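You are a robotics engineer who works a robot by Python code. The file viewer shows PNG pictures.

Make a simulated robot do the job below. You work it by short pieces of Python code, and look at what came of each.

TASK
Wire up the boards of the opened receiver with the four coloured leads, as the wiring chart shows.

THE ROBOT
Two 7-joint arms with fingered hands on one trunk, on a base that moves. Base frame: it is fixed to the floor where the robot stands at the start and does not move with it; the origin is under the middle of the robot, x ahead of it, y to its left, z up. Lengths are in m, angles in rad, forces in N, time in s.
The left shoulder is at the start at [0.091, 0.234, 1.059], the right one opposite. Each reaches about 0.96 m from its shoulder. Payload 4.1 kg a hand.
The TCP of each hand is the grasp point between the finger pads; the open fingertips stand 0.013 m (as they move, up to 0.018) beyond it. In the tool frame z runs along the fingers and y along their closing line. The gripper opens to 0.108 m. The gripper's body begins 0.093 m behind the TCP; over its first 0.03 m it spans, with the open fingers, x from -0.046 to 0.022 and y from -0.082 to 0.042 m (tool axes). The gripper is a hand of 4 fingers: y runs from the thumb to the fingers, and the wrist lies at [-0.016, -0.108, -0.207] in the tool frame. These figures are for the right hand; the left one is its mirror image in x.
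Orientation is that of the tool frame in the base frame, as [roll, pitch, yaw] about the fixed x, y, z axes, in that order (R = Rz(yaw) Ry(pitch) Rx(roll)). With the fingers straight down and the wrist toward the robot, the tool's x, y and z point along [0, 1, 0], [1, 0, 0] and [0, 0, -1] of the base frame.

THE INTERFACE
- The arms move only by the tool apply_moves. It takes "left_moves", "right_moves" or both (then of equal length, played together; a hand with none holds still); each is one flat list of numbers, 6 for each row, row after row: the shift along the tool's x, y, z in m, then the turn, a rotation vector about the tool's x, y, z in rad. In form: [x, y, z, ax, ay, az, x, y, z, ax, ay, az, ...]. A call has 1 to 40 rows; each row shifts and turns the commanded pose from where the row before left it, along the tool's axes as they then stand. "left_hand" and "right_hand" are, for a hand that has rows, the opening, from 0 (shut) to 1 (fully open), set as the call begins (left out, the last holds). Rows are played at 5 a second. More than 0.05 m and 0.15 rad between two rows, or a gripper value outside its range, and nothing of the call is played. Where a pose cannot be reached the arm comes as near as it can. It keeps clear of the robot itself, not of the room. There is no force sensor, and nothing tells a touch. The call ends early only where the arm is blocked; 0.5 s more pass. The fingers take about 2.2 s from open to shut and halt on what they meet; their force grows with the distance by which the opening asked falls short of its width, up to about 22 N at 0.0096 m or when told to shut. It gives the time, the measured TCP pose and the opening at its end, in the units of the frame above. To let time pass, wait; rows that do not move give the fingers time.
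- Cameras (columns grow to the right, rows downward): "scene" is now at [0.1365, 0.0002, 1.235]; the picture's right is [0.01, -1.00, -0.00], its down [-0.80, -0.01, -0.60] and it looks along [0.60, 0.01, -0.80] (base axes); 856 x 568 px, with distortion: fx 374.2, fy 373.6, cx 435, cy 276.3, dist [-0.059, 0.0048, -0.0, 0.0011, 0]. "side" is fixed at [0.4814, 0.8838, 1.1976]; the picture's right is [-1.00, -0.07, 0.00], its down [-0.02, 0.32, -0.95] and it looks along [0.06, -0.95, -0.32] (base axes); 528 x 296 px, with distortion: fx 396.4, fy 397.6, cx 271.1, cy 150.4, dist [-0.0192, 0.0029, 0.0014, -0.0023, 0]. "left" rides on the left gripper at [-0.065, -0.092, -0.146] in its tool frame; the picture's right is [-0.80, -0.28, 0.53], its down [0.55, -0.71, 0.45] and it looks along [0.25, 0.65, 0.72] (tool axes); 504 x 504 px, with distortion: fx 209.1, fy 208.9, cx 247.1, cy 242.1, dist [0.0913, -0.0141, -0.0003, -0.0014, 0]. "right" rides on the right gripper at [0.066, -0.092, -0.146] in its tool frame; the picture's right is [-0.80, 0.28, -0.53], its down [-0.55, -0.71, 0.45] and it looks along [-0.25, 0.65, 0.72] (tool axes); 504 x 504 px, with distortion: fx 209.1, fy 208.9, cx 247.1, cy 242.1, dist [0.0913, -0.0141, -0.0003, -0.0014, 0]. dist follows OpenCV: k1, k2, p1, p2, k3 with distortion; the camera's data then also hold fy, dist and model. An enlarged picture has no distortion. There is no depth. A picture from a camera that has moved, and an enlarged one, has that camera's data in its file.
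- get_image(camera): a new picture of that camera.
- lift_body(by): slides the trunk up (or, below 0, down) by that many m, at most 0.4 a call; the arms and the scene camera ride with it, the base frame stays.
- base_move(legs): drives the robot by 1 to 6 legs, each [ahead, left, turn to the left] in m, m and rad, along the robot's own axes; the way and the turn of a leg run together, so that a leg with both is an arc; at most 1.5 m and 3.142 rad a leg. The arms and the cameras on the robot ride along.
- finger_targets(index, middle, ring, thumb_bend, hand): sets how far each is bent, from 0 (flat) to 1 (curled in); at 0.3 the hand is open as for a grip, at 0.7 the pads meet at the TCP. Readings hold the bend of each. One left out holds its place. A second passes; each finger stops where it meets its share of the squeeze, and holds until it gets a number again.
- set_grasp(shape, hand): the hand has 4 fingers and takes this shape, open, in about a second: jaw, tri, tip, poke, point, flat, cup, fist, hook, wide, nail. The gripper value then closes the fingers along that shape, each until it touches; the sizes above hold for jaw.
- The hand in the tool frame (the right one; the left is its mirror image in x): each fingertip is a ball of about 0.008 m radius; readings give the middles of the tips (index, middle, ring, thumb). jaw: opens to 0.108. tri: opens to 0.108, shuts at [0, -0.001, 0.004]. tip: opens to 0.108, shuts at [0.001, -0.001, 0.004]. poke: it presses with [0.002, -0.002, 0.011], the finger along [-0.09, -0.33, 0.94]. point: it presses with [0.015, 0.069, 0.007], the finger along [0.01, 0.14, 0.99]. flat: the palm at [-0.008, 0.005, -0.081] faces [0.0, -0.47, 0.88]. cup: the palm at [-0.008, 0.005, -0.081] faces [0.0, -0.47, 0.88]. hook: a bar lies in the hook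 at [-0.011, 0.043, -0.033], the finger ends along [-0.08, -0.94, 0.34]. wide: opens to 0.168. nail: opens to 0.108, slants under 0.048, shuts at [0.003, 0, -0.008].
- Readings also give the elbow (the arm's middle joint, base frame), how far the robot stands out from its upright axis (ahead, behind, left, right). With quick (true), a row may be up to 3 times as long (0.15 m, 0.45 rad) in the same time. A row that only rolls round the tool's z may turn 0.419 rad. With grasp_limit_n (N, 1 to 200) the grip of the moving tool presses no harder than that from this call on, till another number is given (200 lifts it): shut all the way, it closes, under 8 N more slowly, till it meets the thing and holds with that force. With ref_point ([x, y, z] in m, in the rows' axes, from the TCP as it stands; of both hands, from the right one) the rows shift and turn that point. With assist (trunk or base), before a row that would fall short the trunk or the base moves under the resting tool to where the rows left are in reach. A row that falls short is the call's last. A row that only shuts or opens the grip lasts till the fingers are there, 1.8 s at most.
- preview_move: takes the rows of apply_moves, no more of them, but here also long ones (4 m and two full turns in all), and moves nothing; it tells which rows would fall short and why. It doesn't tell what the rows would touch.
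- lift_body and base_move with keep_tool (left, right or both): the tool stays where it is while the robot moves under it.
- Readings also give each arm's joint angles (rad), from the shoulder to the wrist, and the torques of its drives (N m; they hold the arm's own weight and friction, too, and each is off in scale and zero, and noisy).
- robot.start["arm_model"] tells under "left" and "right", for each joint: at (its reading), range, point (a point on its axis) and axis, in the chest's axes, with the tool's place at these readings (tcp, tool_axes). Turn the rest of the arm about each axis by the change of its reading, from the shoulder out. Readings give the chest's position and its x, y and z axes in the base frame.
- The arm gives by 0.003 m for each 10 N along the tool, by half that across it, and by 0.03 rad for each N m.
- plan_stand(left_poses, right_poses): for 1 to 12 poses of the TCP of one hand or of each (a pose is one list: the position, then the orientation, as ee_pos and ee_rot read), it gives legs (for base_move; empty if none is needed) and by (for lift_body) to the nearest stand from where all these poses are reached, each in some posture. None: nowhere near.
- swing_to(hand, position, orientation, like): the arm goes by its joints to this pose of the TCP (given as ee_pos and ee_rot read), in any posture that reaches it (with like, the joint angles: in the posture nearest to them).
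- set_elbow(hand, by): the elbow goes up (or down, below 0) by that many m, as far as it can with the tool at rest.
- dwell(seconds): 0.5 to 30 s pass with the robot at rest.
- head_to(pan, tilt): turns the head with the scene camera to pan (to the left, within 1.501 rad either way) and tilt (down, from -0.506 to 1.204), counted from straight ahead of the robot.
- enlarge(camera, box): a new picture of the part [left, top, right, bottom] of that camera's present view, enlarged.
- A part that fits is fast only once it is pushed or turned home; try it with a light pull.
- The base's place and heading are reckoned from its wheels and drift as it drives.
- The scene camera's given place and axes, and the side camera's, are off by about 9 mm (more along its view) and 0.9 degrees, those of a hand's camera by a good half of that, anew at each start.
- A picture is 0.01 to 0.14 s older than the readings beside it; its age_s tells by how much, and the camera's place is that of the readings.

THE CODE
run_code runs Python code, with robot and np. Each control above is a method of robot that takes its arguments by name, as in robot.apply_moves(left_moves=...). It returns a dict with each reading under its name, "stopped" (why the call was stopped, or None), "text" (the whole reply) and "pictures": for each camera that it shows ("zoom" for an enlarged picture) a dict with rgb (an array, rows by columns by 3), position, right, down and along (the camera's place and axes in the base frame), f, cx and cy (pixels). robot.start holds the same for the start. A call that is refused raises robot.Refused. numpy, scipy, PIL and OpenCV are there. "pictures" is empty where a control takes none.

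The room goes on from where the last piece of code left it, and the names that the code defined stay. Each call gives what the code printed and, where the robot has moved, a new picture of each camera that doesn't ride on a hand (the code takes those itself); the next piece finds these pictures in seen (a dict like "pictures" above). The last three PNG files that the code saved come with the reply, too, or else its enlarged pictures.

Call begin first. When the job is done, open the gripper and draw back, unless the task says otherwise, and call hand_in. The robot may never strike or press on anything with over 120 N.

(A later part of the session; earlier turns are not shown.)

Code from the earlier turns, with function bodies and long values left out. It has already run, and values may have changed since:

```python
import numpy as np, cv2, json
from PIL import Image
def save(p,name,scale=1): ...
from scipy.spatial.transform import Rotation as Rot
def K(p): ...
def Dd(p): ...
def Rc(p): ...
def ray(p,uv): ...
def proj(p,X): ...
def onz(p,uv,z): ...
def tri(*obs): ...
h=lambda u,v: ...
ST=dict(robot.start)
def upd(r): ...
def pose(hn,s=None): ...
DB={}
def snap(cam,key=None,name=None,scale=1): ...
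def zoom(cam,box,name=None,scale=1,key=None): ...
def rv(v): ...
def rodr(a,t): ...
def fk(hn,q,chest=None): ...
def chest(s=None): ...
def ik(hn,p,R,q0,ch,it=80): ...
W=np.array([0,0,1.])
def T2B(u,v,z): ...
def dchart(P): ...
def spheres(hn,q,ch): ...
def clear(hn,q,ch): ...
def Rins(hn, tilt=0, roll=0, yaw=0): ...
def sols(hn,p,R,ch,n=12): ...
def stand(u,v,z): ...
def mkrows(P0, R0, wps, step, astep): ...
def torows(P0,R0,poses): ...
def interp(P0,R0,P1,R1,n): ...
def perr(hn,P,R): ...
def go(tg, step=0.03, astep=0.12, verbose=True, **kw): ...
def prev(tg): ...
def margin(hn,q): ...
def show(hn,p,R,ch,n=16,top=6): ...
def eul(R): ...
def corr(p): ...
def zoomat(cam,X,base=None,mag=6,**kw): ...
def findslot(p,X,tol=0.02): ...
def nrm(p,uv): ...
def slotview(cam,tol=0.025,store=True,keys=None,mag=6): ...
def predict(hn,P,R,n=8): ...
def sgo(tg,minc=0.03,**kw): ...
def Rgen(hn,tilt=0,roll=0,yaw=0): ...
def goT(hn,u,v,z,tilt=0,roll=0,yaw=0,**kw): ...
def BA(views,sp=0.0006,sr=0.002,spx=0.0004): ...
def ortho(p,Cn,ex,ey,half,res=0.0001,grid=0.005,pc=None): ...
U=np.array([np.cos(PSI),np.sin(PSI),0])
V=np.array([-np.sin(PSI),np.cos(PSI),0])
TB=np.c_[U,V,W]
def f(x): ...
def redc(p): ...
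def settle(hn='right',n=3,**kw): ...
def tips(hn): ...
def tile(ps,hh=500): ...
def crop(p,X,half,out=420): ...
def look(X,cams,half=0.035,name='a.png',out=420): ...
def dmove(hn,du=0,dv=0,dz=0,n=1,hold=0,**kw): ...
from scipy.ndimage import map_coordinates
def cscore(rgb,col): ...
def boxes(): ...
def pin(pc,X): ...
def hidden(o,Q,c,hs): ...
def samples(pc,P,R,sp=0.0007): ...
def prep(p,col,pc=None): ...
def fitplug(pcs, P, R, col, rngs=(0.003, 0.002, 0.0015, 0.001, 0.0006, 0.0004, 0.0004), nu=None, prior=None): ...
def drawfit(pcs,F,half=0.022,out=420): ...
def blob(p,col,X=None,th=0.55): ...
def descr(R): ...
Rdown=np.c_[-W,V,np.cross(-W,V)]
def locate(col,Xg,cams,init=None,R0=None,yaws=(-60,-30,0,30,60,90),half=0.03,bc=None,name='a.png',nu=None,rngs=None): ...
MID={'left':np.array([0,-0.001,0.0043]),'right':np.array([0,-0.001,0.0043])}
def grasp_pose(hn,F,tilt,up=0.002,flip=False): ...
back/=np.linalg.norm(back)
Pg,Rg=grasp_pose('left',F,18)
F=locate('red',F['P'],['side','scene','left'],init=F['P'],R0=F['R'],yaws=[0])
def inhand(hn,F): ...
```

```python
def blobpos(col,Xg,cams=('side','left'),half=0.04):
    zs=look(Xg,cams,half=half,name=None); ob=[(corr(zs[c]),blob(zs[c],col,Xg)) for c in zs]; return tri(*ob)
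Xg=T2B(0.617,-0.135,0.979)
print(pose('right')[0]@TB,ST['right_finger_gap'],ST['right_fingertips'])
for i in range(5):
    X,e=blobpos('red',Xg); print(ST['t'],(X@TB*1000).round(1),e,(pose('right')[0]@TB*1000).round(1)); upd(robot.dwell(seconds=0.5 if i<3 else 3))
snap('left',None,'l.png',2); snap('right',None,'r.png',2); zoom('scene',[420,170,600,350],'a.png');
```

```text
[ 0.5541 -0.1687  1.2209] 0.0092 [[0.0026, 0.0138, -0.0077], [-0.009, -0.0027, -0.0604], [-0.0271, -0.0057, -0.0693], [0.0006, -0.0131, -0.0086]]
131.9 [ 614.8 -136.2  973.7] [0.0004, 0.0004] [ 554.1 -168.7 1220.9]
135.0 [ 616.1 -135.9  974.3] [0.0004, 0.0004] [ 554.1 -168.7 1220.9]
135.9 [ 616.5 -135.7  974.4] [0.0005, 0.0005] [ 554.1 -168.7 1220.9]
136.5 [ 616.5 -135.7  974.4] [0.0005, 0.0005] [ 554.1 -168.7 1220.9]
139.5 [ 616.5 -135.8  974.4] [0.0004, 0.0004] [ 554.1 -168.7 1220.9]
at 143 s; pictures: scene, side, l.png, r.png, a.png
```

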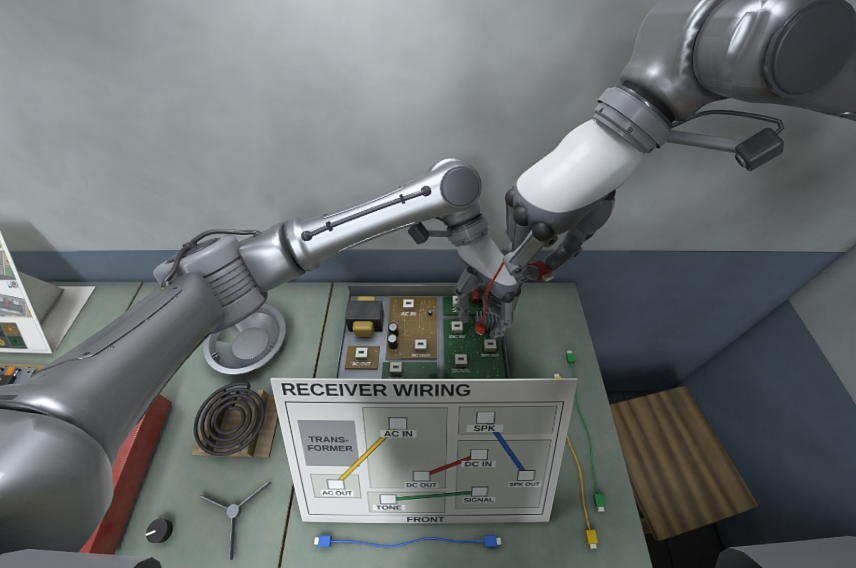

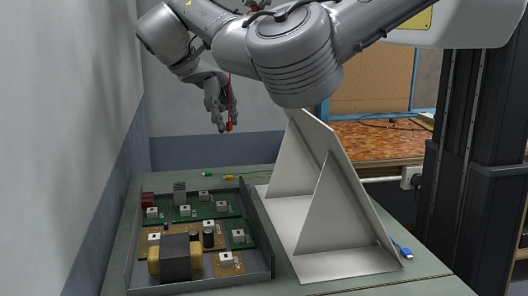

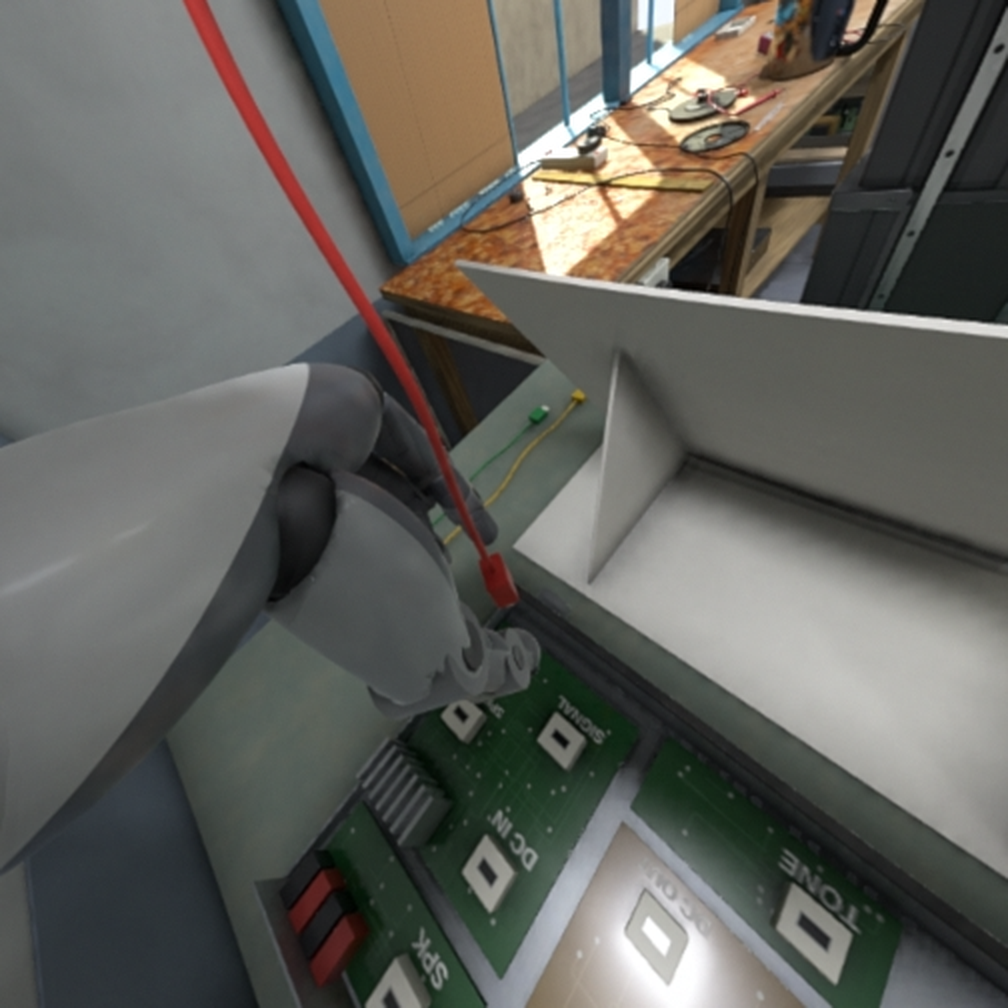

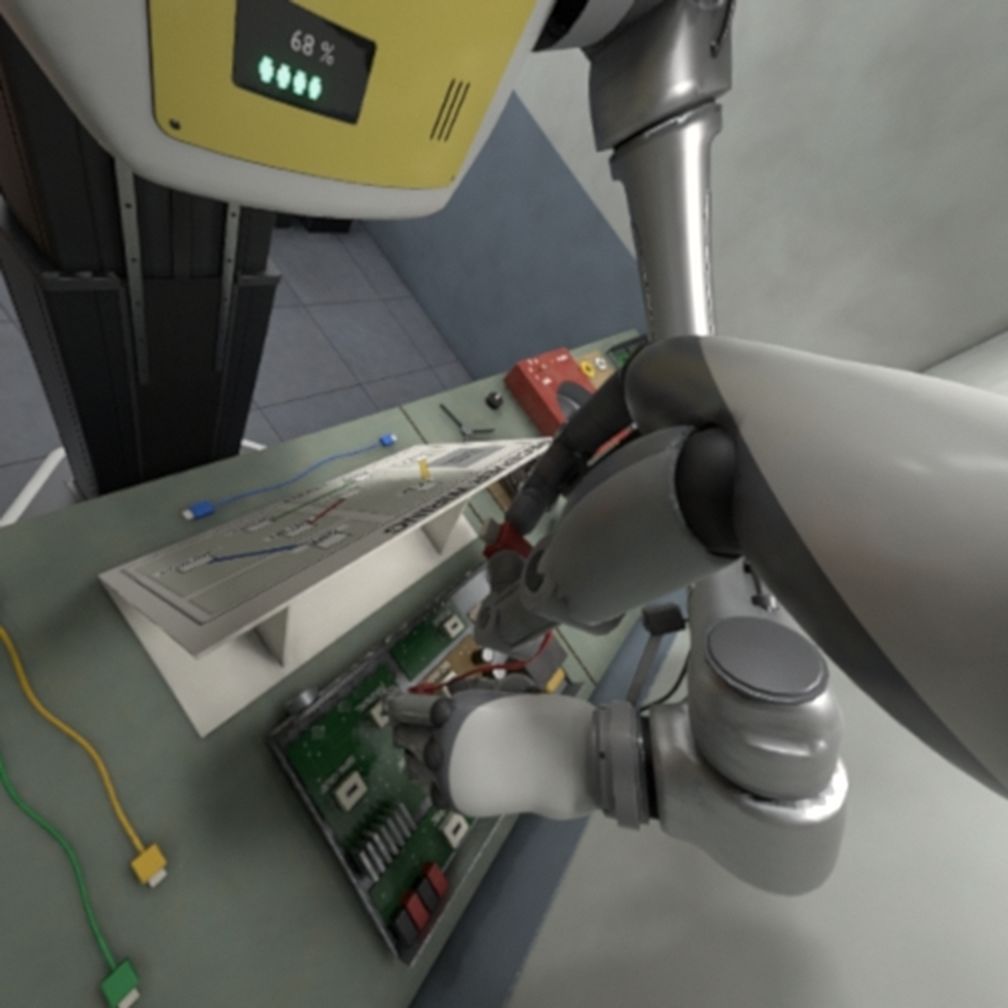

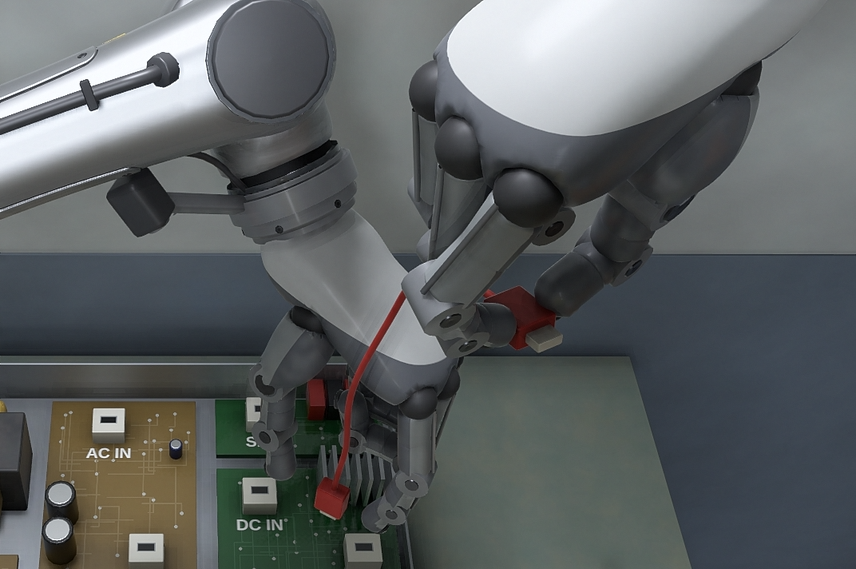

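```python
F=locate('red',X,['side','scene','left'],R0=Rdown@rv([np.radians(30),0,0]),yaws=[0],bc=['side','left'],name=None)
Pg,Rg=grasp_pose('left',F,18)
go({'left':(Pg,Rg)},step=0.004); settle('left',2)
F=locate('red',F['P'],['side','scene','left'],init=F['P'],R0=F['R'],yaws=[0])
inhand('left',F);
```

```text
blob [ 0.6223 -0.1358  0.9778] [0.0006, 0.0006]
red [ 0.6223 -0.1342  0.9788] axis [-0.032 -0.006 -0.999] width [ 0.548  0.836 -0.023] yaw -33.3 ['side', 'scene', 'left'] [(70, 109), (66, 98), (50, 80)] sh [[-0.1, 0.0, -0.5], [-0.5, 0.2, -0.0], [0.6, -0.2, 0.5]]
left err mm [-1.4 -0.   0.7] deg [-0.13  0.33 -0.29] clear [0.068 0.074 0.23 ] q [1.004, 0.291, -0.983, 1.59, 1.724, -1.545, -0.703] chz 1.3427
red [ 0.6194 -0.1354  0.9762] axis [-0.082 -0.082 -0.993] width [ 0.575  0.81  -0.115] yaw -35.4 ['side', 'scene', 'left'] [(80, 109), (26, 98), (18, 77)] sh [[0.5, -0.2, 0.6], [-0.9, 0.6, -0.6], [0.4, -0.3, -0.0]]
left plug in tool mm [1.1 0.5 9.5] axis [0.311 0.086 0.946] width [ 0.06  -0.996  0.071] | tips in plug frame [[-2.0, -28.4, 1.3], [-8.8, 29.6, 2.1]] gap 0.0391
at 148 s; pictures: scene, side, a.png
```

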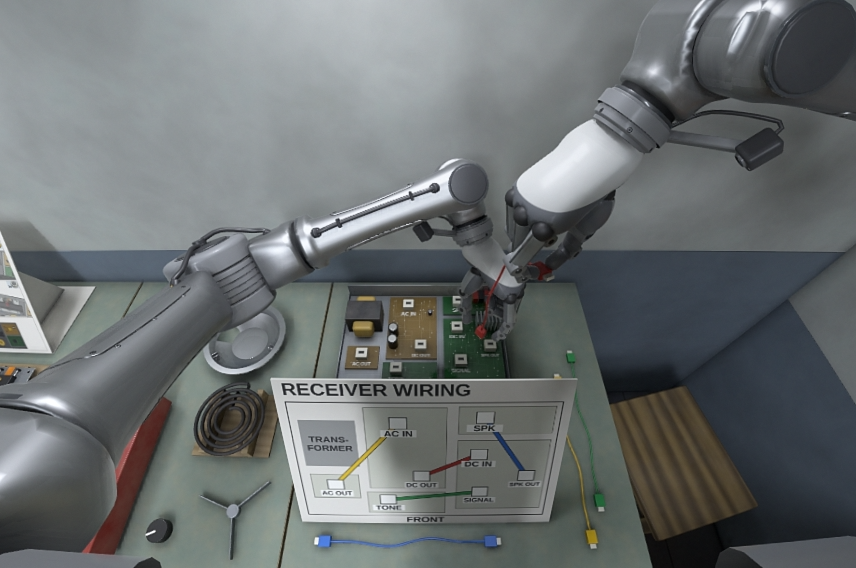

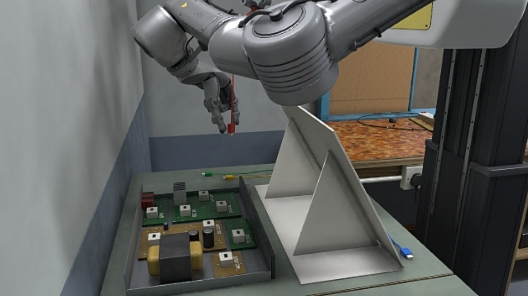

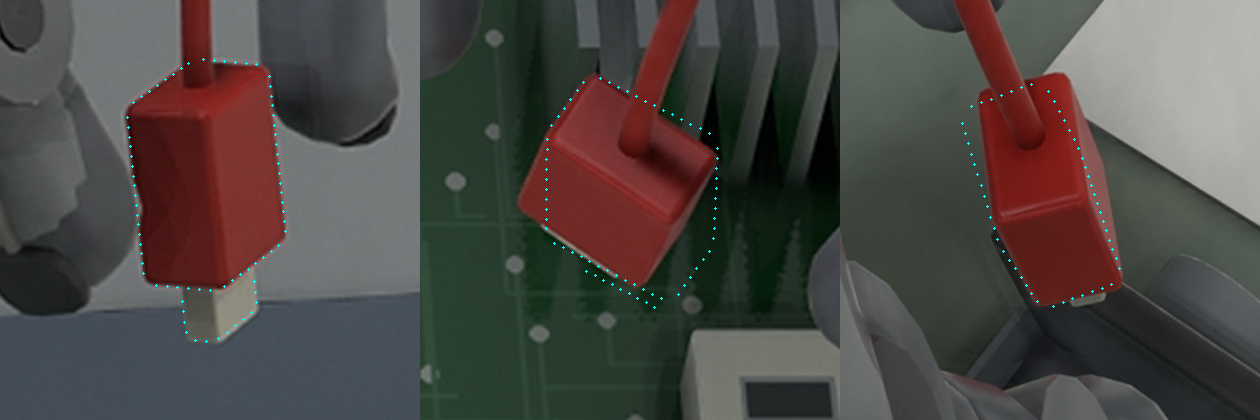

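```python
ts=[];Xg=F['P']
for i in range(6):
    upd(robot.dwell(seconds=0.7))
    zr=zoom('right',[215,235,299,319]); zl=zoom('left',[207,245,291,329])
    c=blob(zl,'red',Xg)
    print(ST['t'],c.round(1),ST['right_finger_gap'],ST['right_fingertips'][0],ST['right_fingertips'][3],(pose('right')[0]@TB*1000).round(1),ST['chest position'][2]); ts.append(np.vstack([cv2.resize(zr['rgb'],(220,220)),cv2.resize(zl['rgb'],(220,220))]))
Image.fromarray(np.hstack(ts)).save('a.png')
```

```text
Traceback (most recent call last):
  File "code34", line 7, in <module>
    print(ST['t'],c.round(1),ST['right_finger_gap'],ST['right_fingertips'][0],ST['right_fingertips'][3],(pose('right')[0]@TB*1000).round(1),ST['chest position'][2]); ts.append(np.vstack([cv2.resize(zr['rgb'],(220,220)),cv2.resize(zl['rgb'],(220,220))]))
                  ^^^^^^^
AttributeError: 'NoneType' object has no attribute 'round'
at 153 s; pictures: scene, side, 481_zoom.png, 482_zoom.png
```

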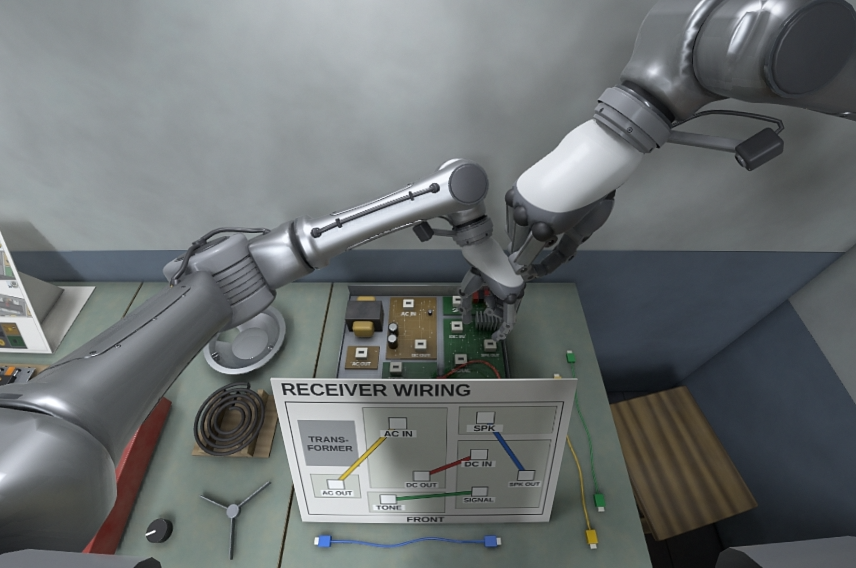

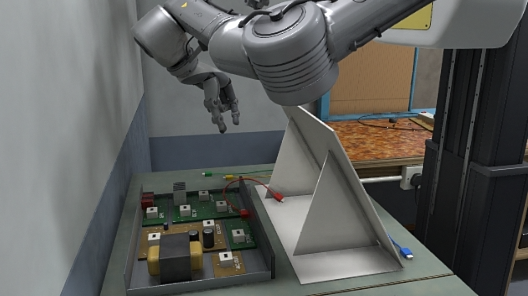

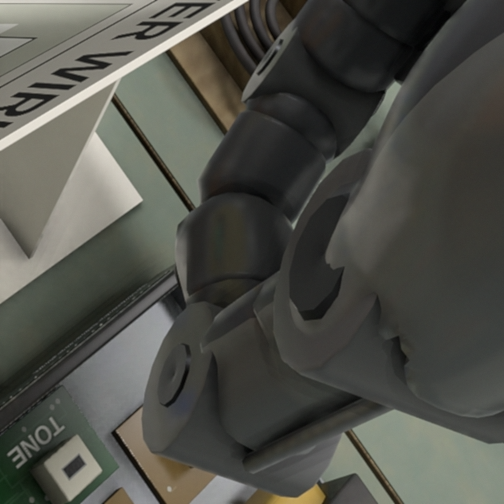

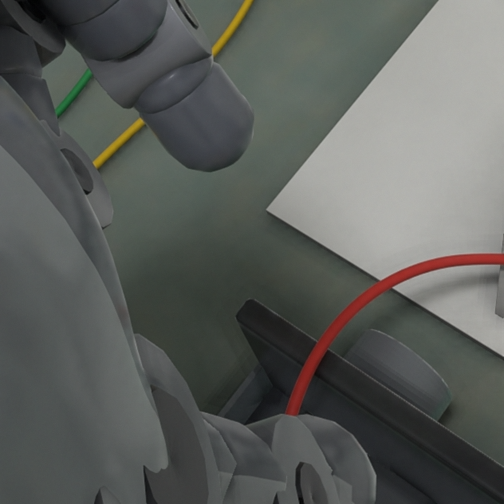

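```python
goT('right',0.62,-0.33,1.15,right_hand=0.3)
goT('left',0.68,0.0,1.02,tilt=10)
goT('right',0.62,-0.28,0.97,tilt=0)
snap('left','La','l.png',2); snap('right','Ra','r.png',2); zoom('side',[195,150,315,230],'a.png',2);
```

```text
right err mm [ 0.9  0.4 -1.6] deg [0.09 0.29 0.41] clear [0.177 0.189 0.401] q [0.93, 1.583, -0.843, 2.299, 2.105, -1.009, -0.74] chz 1.3417
left err mm [-1.1  0.4  1.6] deg [-0.15  0.14  0.  ] clear [0.137 0.096 0.271] q [0.822, 0.714, -0.815, 1.981, 1.524, -1.299, -0.335] chz 1.3427
right err mm [-1.3  1.2 -1. ] deg [-0.03  0.   -0.16] clear [0.089 0.193 0.221] q [0.71, 1.292, -1.093, 2.253, 1.546, -0.791, -0.614] chz 1.3465
at 159 s; pictures: scene, side, l.png, r.png, a.png
```

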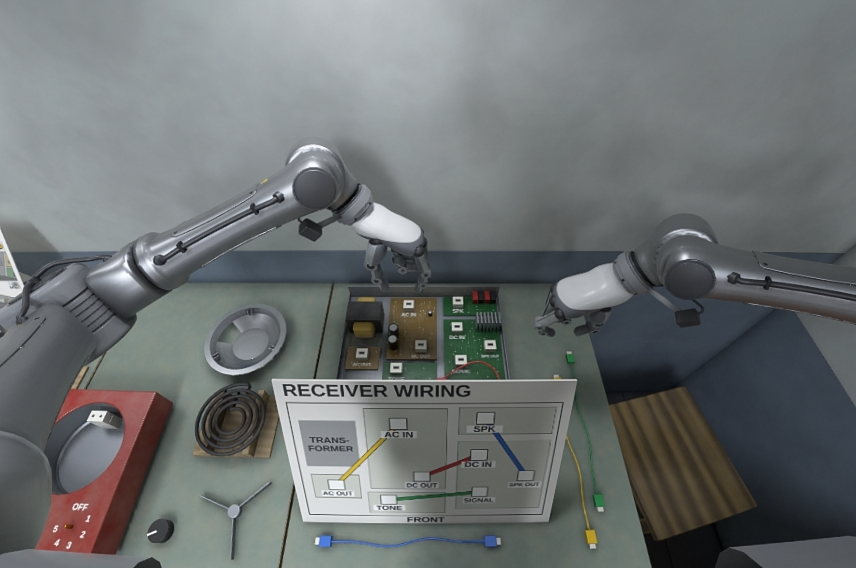

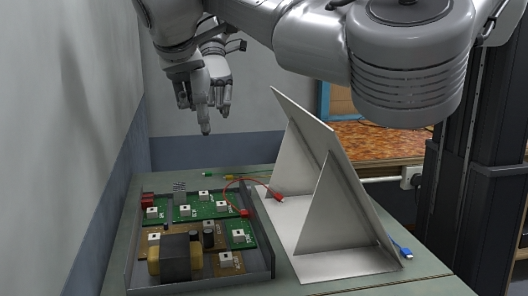

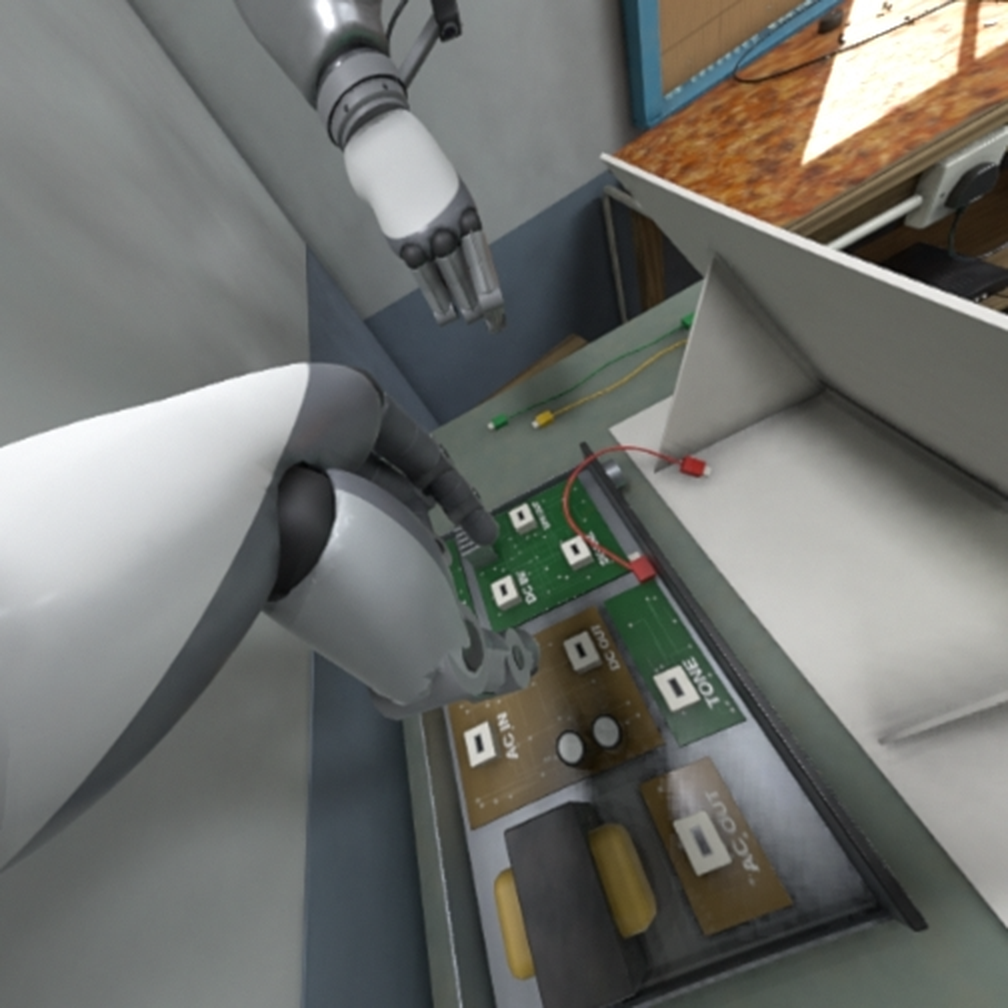

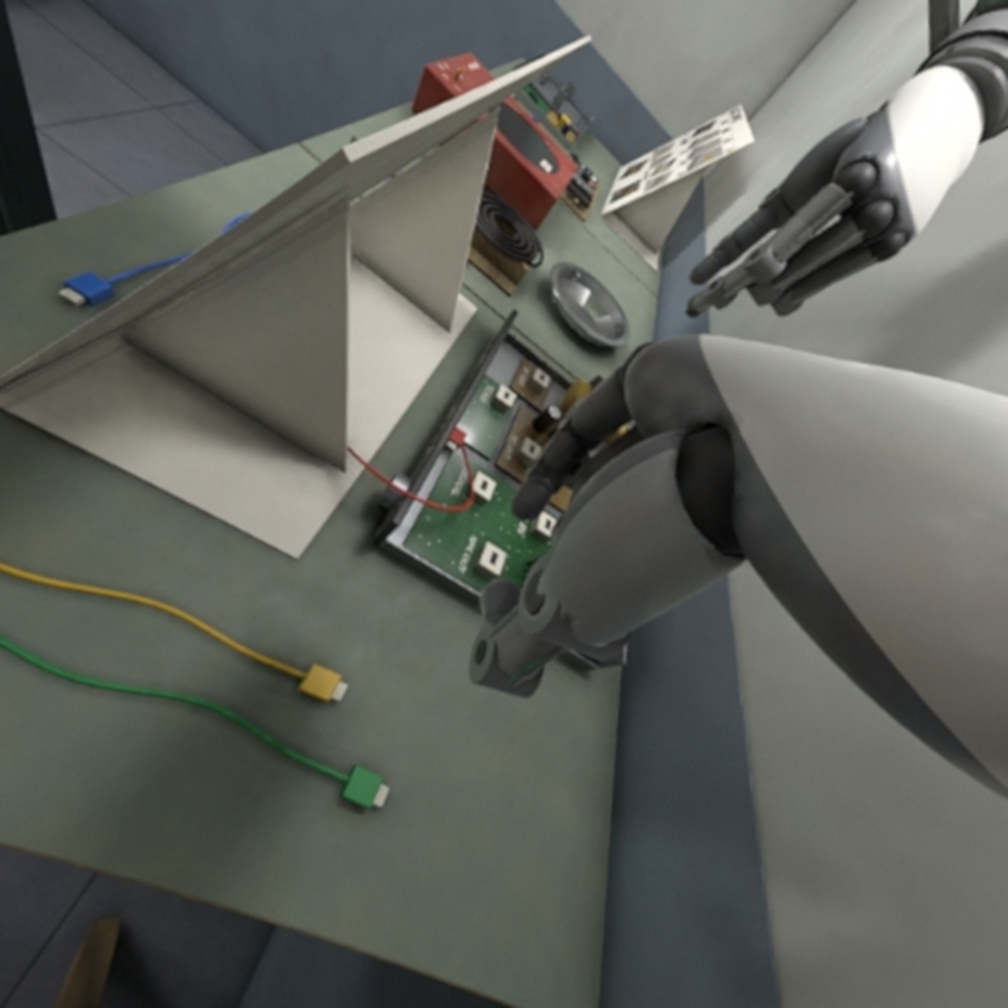

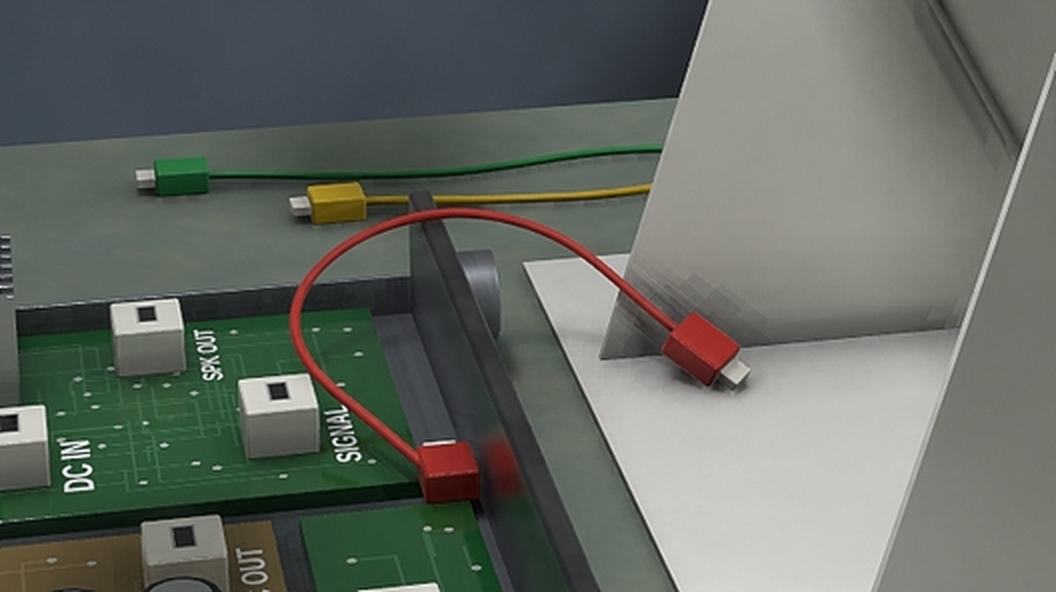

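```python
La=DB['La'];Ra=DB['Ra'];Db=snap('side')
XB,e=tri((corr(La),h(642,569)),(corr(Ra),h(457,438)));print('B',XB@TB,e)
XA,e=tri((corr(La),h(693,467)),(corr(Db),(278,197)));print('A',XA@TB,e)
look(XB,['side','left','right'],half=0.025,name='a.png')
Xc=T2B(0.59,-0.14,0.82)
zs=look(Xc,['side','left','right','scene'],half=0.11,name=None)
def tracecable(zs,col,X0,d0,n=60,st=0.005,th=0.5):
    pcs=[]
    for z in zs:
        m=(cscore(z['rgb'],col)>th).astype(np.uint8); dt=cv2.distanceTransform(1-m,cv2.DIST_L2,5)-cv2.distanceTransform(m,cv2.DIST_L2,5)
        pc=corr(z);pc['Rm']=np.c_[pc['right'],pc['down'],pc['along']];pc['dt']=dt;pcs.append(pc)
    rs=np.random.default_rng(1); X=X0.copy();d=d0/np.linalg.norm(d0);out=[X]
    for i in range(n):
        D=d+rs.normal(size=(1500,3))*(0.5 if i<2 else 0.2);D/=np.linalg.norm(D,axis=1)[:,None];cost=(1-D@d)*0.002
        for k in(1,2):
            for pc in pcs:
                uv,z=pin(pc,X+D*st*k);cost=cost+np.minimum(map_coordinates(pc['dt'],[uv[:,1],uv[:,0]],order=1,mode='nearest')*z/pc['f'],0.002)/k
        j=cost.argmin();d=D[j];X=X+d*st;out.append(X)
    return np.array(out),pcs
C3,pcs=tracecable([zs[c] for c in('side','left','right')],'red',XA,T2B(0.7,-0.1,0.6),n=54)
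print((C3[::3]@TB).round(4))
ims=[]
for pc in pcs:
    im=pc['rgb'].copy()
    for i,q in enumerate(pin(pc,C3)[0]):
        if i%3==0: cv2.circle(im,(int(q[0]),int(q[1])),2,(0,255,255),-1); cv2.putText(im,str(i),(int(q[0])+3,int(q[1])),0,0.35,(255,255,0),1)
    ims.append(im)
Image.fromarray(tile(ims,450)).save('b.png')
```

```text
B [ 0.6029 -0.0717  0.7985] [0.0007, 0.0007]
A [ 0.5072 -0.1466  0.7929] [0.0004, 0.0004]
[[ 0.5072 -0.1466  0.7929]
 [ 0.5107 -0.1371  0.8039]
 [ 0.5139 -0.1243  0.8095]
 [ 0.5155 -0.1097  0.8106]
 [ 0.5189 -0.0965  0.8169]
 [ 0.5223 -0.0833  0.8233]
 [ 0.5257 -0.0702  0.8296]
 [ 0.5291 -0.057   0.8359]
 [ 0.5325 -0.0438  0.8423]
 [ 0.5359 -0.0307  0.8486]
 [ 0.5392 -0.0175  0.8549]
 [ 0.5426 -0.0043  0.8612]
 [ 0.546   0.0088  0.8677]
 [ 0.5494  0.022   0.874 ]
 [ 0.5528  0.0351  0.8803]
 [ 0.5562  0.0483  0.8867]
 [ 0.5596  0.0615  0.893 ]
 [ 0.5629  0.0746  0.8994]
 [ 0.5663  0.0878  0.9058]]
at 159 s; pictures: a.png, b.png
```

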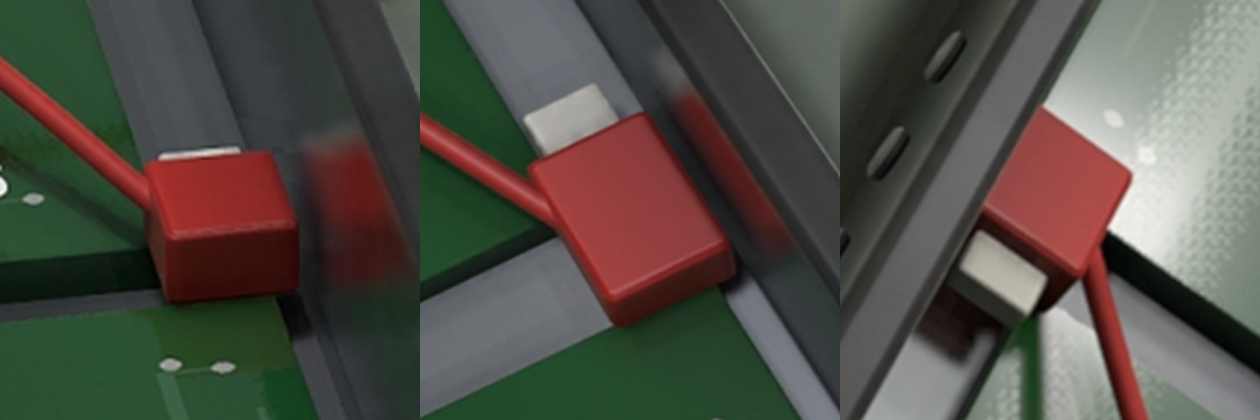

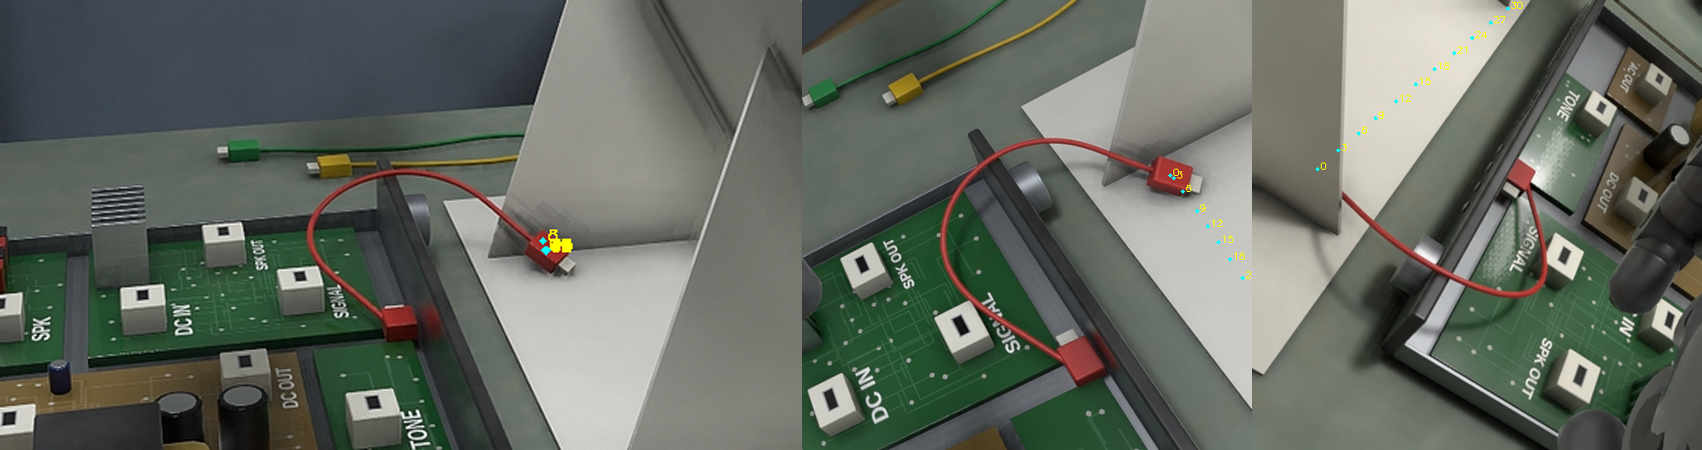

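```python
def trace2(pa,pb,col,pts):
    # pts: pixel list in view a; returns 3D points where the ray crosses the cable in view(s) b
    out=[]
    for uv in pts:
        o,d=ray(pa,uv); ts=np.arange(0.1,1.4,0.0003); Xs=o+np.outer(ts,d); q=Xs@TB
        ok=(q[:,2]>0.78)&(q[:,2]<1.25); cost=np.zeros(len(ts))
        for pc in pb:
            u2,z=pin(pc,Xs); cost+=np.where(z>0.03,map_coordinates(pc['dt'],[u2[:,1],u2[:,0]],order=1,mode='constant',cval=99)*z/pc['f'],9)
        cost[~ok]=9; j=cost.argmin(); out.append(np.r_[q[j],cost[j]])
    return np.array(out)
sc=450/296
pts=[(370/sc,304/sc),(340/sc,281/sc),(320/sc,261/sc),(310/sc,235/sc),(315/sc,212/sc),(335/sc,191/sc),(365/sc,177/sc),(400/sc,172/sc),(430/sc,175/sc),(470/sc,188/sc)]
T3=trace2(pcs[0],pcs[1:],'red',pts); print(T3.round(4))
```

```text
[[ 0.6146 -0.0843  0.8023 -0.0015]
 [ 0.627  -0.1055  0.8063 -0.0023]
 [ 0.635  -0.1236  0.8101 -0.0021]
 [ 0.6378 -0.1432  0.8165 -0.0025]
 [ 0.6331 -0.1587  0.8228 -0.0024]
 [ 0.6203 -0.173   0.828  -0.003 ]
 [ 0.6023 -0.1816  0.8313 -0.0032]
 [ 0.582  -0.1853  0.831  -0.0025]
 [ 0.5652 -0.1837  0.8284 -0.0026]
 [ 0.5439 -0.1758  0.8219 -0.0014]]
at 159 s; pictures: none, as the robot has not moved
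```

```python
goT('left',0.66,0.10,1.08,tilt=10,verbose=False)
upd(robot.set_grasp(shape='tip',hand='right'))
settle('right',2,right_hand=0.125,grasp_limit_n=200); print(ST['right_fingertips'],ST['right_finger_gap'])
settle('right',2,right_hand=0.22)
Xp=T2B(0.6135,-0.1772,0.8295); Rp=Rgen('right',8,0,28)
Pp=Xp-Rp@(MID['right']+[0,0,-0.0015])
sgo({'right':(Pp+W*0.07,Rp)})
sgo({'right':(Pp+W*0.02,Rp)},step=0.015)
print(ST['right_fingertips'],ST['right_finger_gap'])
look(Xp,['right','side','left'],half=0.045);
```

```text
[[0.001, 0.0136, 0.0035], [-0.0102, -0.0038, -0.0513], [-0.0265, -0.0085, -0.0584], [-0.0001, -0.0145, 0.0029]] 0.0135
right err mm [-0.3  4.2  1.3] deg [-0.04  0.    0.03] clear [0.082 0.125 0.151] q [0.881, 0.867, -1.236, 1.946, 1.717, -1.101, -0.955] chz 1.3442
right err mm [ 3.1 -1.7 -1.5] deg [ 0.12 -0.04 -0.1 ] clear [0.096 0.122 0.101] q [0.824, 0.812, -1.26, 1.829, 1.684, -1.079, -1.047] chz 1.3452
[[-0.0006, 0.0187, 0.0037], [-0.0102, -0.0038, -0.0513], [-0.0265, -0.0085, -0.0584], [-0.0001, -0.0198, 0.0025]] 0.0232
at 169 s; pictures: scene, side, a.png
```

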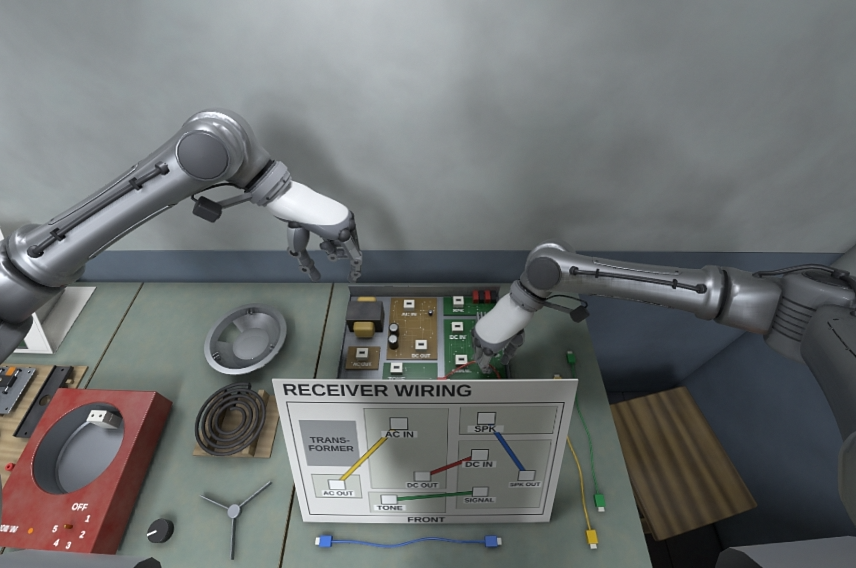

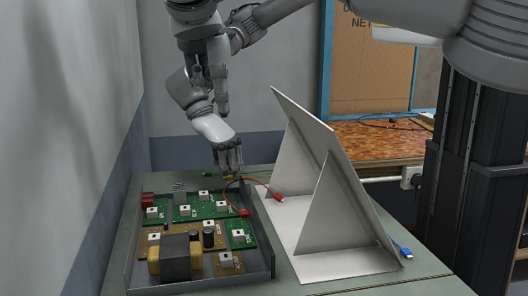

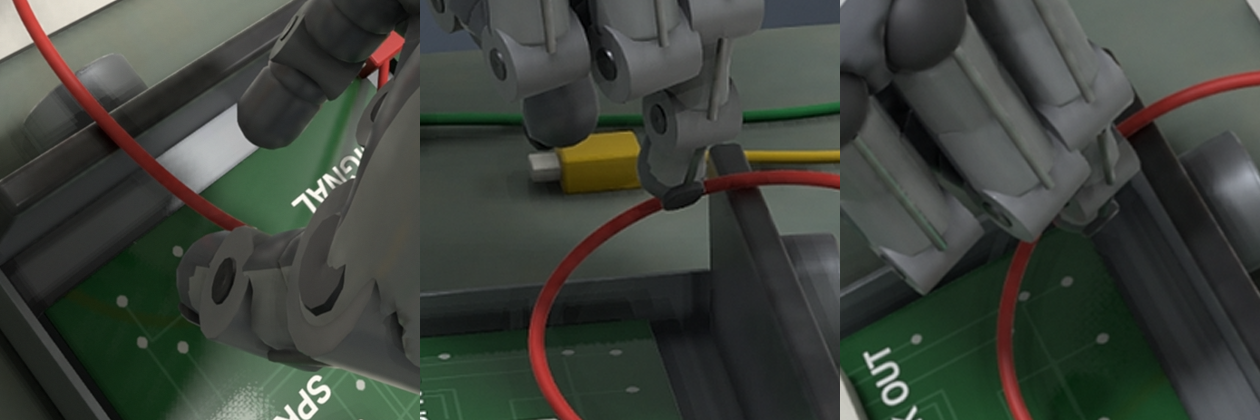

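```python
CMD={hn:pose(hn) for hn in('left','right')}
def resync(hn): CMD[hn]=pose(hn)
def go(tg,step=0.03,astep=0.12,verbose=True,hold=1,gain=0.3,**kw):
    n=1
    for hn,(P,R) in tg.items():
        p,r=CMD[hn]; pm,rm=pose(hn)
        if np.linalg.norm(p-pm)>0.008 or Rot.from_matrix(r.T@rm).magnitude()>0.04: print('resync',hn); resync(hn); p,r=CMD[hn]
        n=max(n,int(np.ceil(max(np.linalg.norm(P-p)/step,Rot.from_matrix(r.T@R).magnitude()/astep))))
    rows={hn:torows(*CMD[hn],interp(*CMD[hn],P,R,n))+[0]*(6*hold) for hn,(P,R) in tg.items()}
    for i in range(0,n+hold,40):
        r=upd(robot.apply_moves(**{hn+'_moves':rw[i*6:(i+40)*6] for hn,rw in rows.items()},**kw))
        if r['stopped']: break
    for hn,(P,R) in tg.items():
        pm,rm=pose(hn)
        if r['stopped']: resync(hn)
        else: CMD[hn]=(P+gain*(pm-P),R@rv(gain*Rot.from_matrix(R.T@rm).as_rotvec()))
        if verbose:
            e=perr(hn,P,R); print(hn,'err',e[0].round(1),e[1].round(1),'clr',np.round(clear(hn,ST[hn+'_joint angles'],chest()),3),'q',np.round(ST[hn+'_joint angles'],2),'gap',ST[hn+'_finger_gap'],'t',ST['t'])
    return r
def dmove(hn,du=0,dv=0,dz=0,n=1,hold=0,**kw):
    p,R=CMD[hn]; D=T2B(du,dv,dz); d=R.T@D/n; CMD[hn]=(p+D,R)
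    return upd(robot.apply_moves(**{hn+'_moves':([float(x) for x in d]+[0,0,0])*n+[0]*(6*hold)},**kw))
go({'right':(Pp,Rp)},step=0.008)
look(Xp,['right','side','left'],half=0.035,name='a.png')
settle('right',1,right_hand=0,grasp_limit_n=10); settle('right',2)
print(ST['right_fingertips'],ST['right_finger_gap'])
dmove('right',0.005,0,0.025,n=3,hold=1)
print(ST['right_fingertips'],ST['right_finger_gap'])
look(Xp+W*0.025,['right','side','left'],half=0.035,name='b.png');
```

```text
right err [-0.4 -0.4 -0.1] [ 0.1 -0.  -0.1] clr [0.101 0.125 0.082] q [ 0.82  0.8  -1.29  1.81  1.67 -1.05 -1.06] gap 0.0232 t 170.0
[[0.0041, 0.0018, 0.0038], [-0.0101, -0.003, -0.0635], [-0.0278, -0.0058, -0.0703], [0.0003, -0.0067, 0.0043]] 0.0001
[[0.0038, 0.0014, 0.0044], [-0.0109, -0.0033, -0.0642], [-0.0267, -0.0035, -0.0705], [0.0003, -0.0067, 0.0043]] 0.0001
at 175 s; pictures: scene, side, a.png, b.png
```

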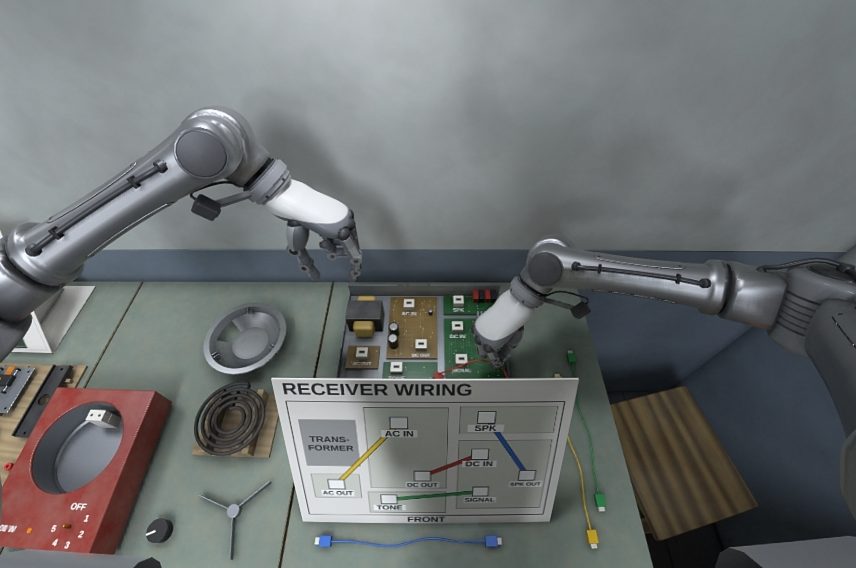

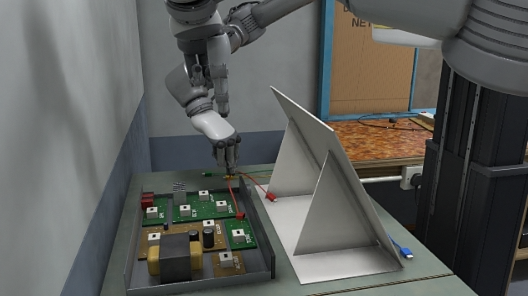

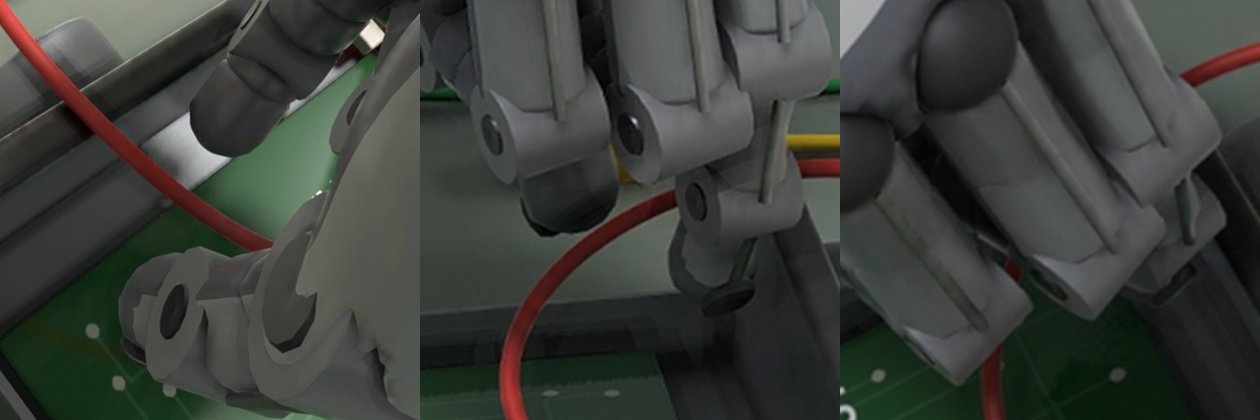

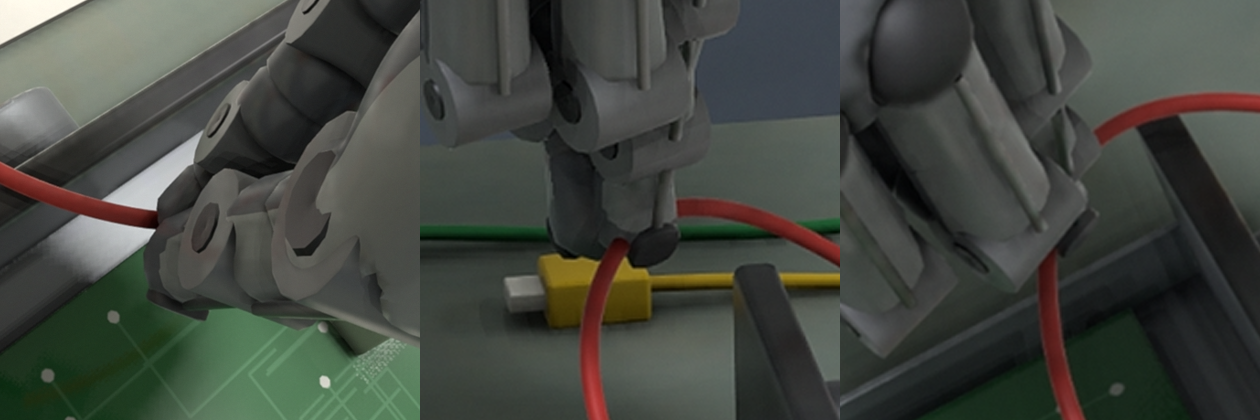

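```python
goT('right',0.625,-0.172,0.93,tilt=5,yaw=20,step=0.012)
a=zoom('side',[130,70,330,240])
goT('right',0.62,-0.17,1.06,tilt=0,yaw=0,step=0.014,hold=4)
b=zoom('side',[130,50,330,220])
Image.fromarray(np.vstack([a['rgb'],b['rgb']])).save('a.png'); snap('left',None,'l.png',2); print(ST['right_fingertips'])
```

```text
right err [-1.5 -1.1  1.9] [-0.4  0.2  0.1] clr [0.076 0.135 0.182] q [ 0.89  0.94 -1.21  2.04  1.66 -1.01 -0.8 ] gap 0.0001 t 176.7
right err [-0.9 -1.7  0.7] [-0.2  0.1 -0.2] clr [0.103 0.193 0.313] q [ 0.94  1.14 -1.07  2.39  1.44 -0.94 -0.18] gap 0.0001 t 181.1
[[0.0038, 0.0014, 0.0044], [-0.0109, -0.0033, -0.0642], [-0.0267, -0.0035, -0.0705], [0.0009, -0.007, 0.0042]]
at 181 s; pictures: scene, side, a.png, l.png
```

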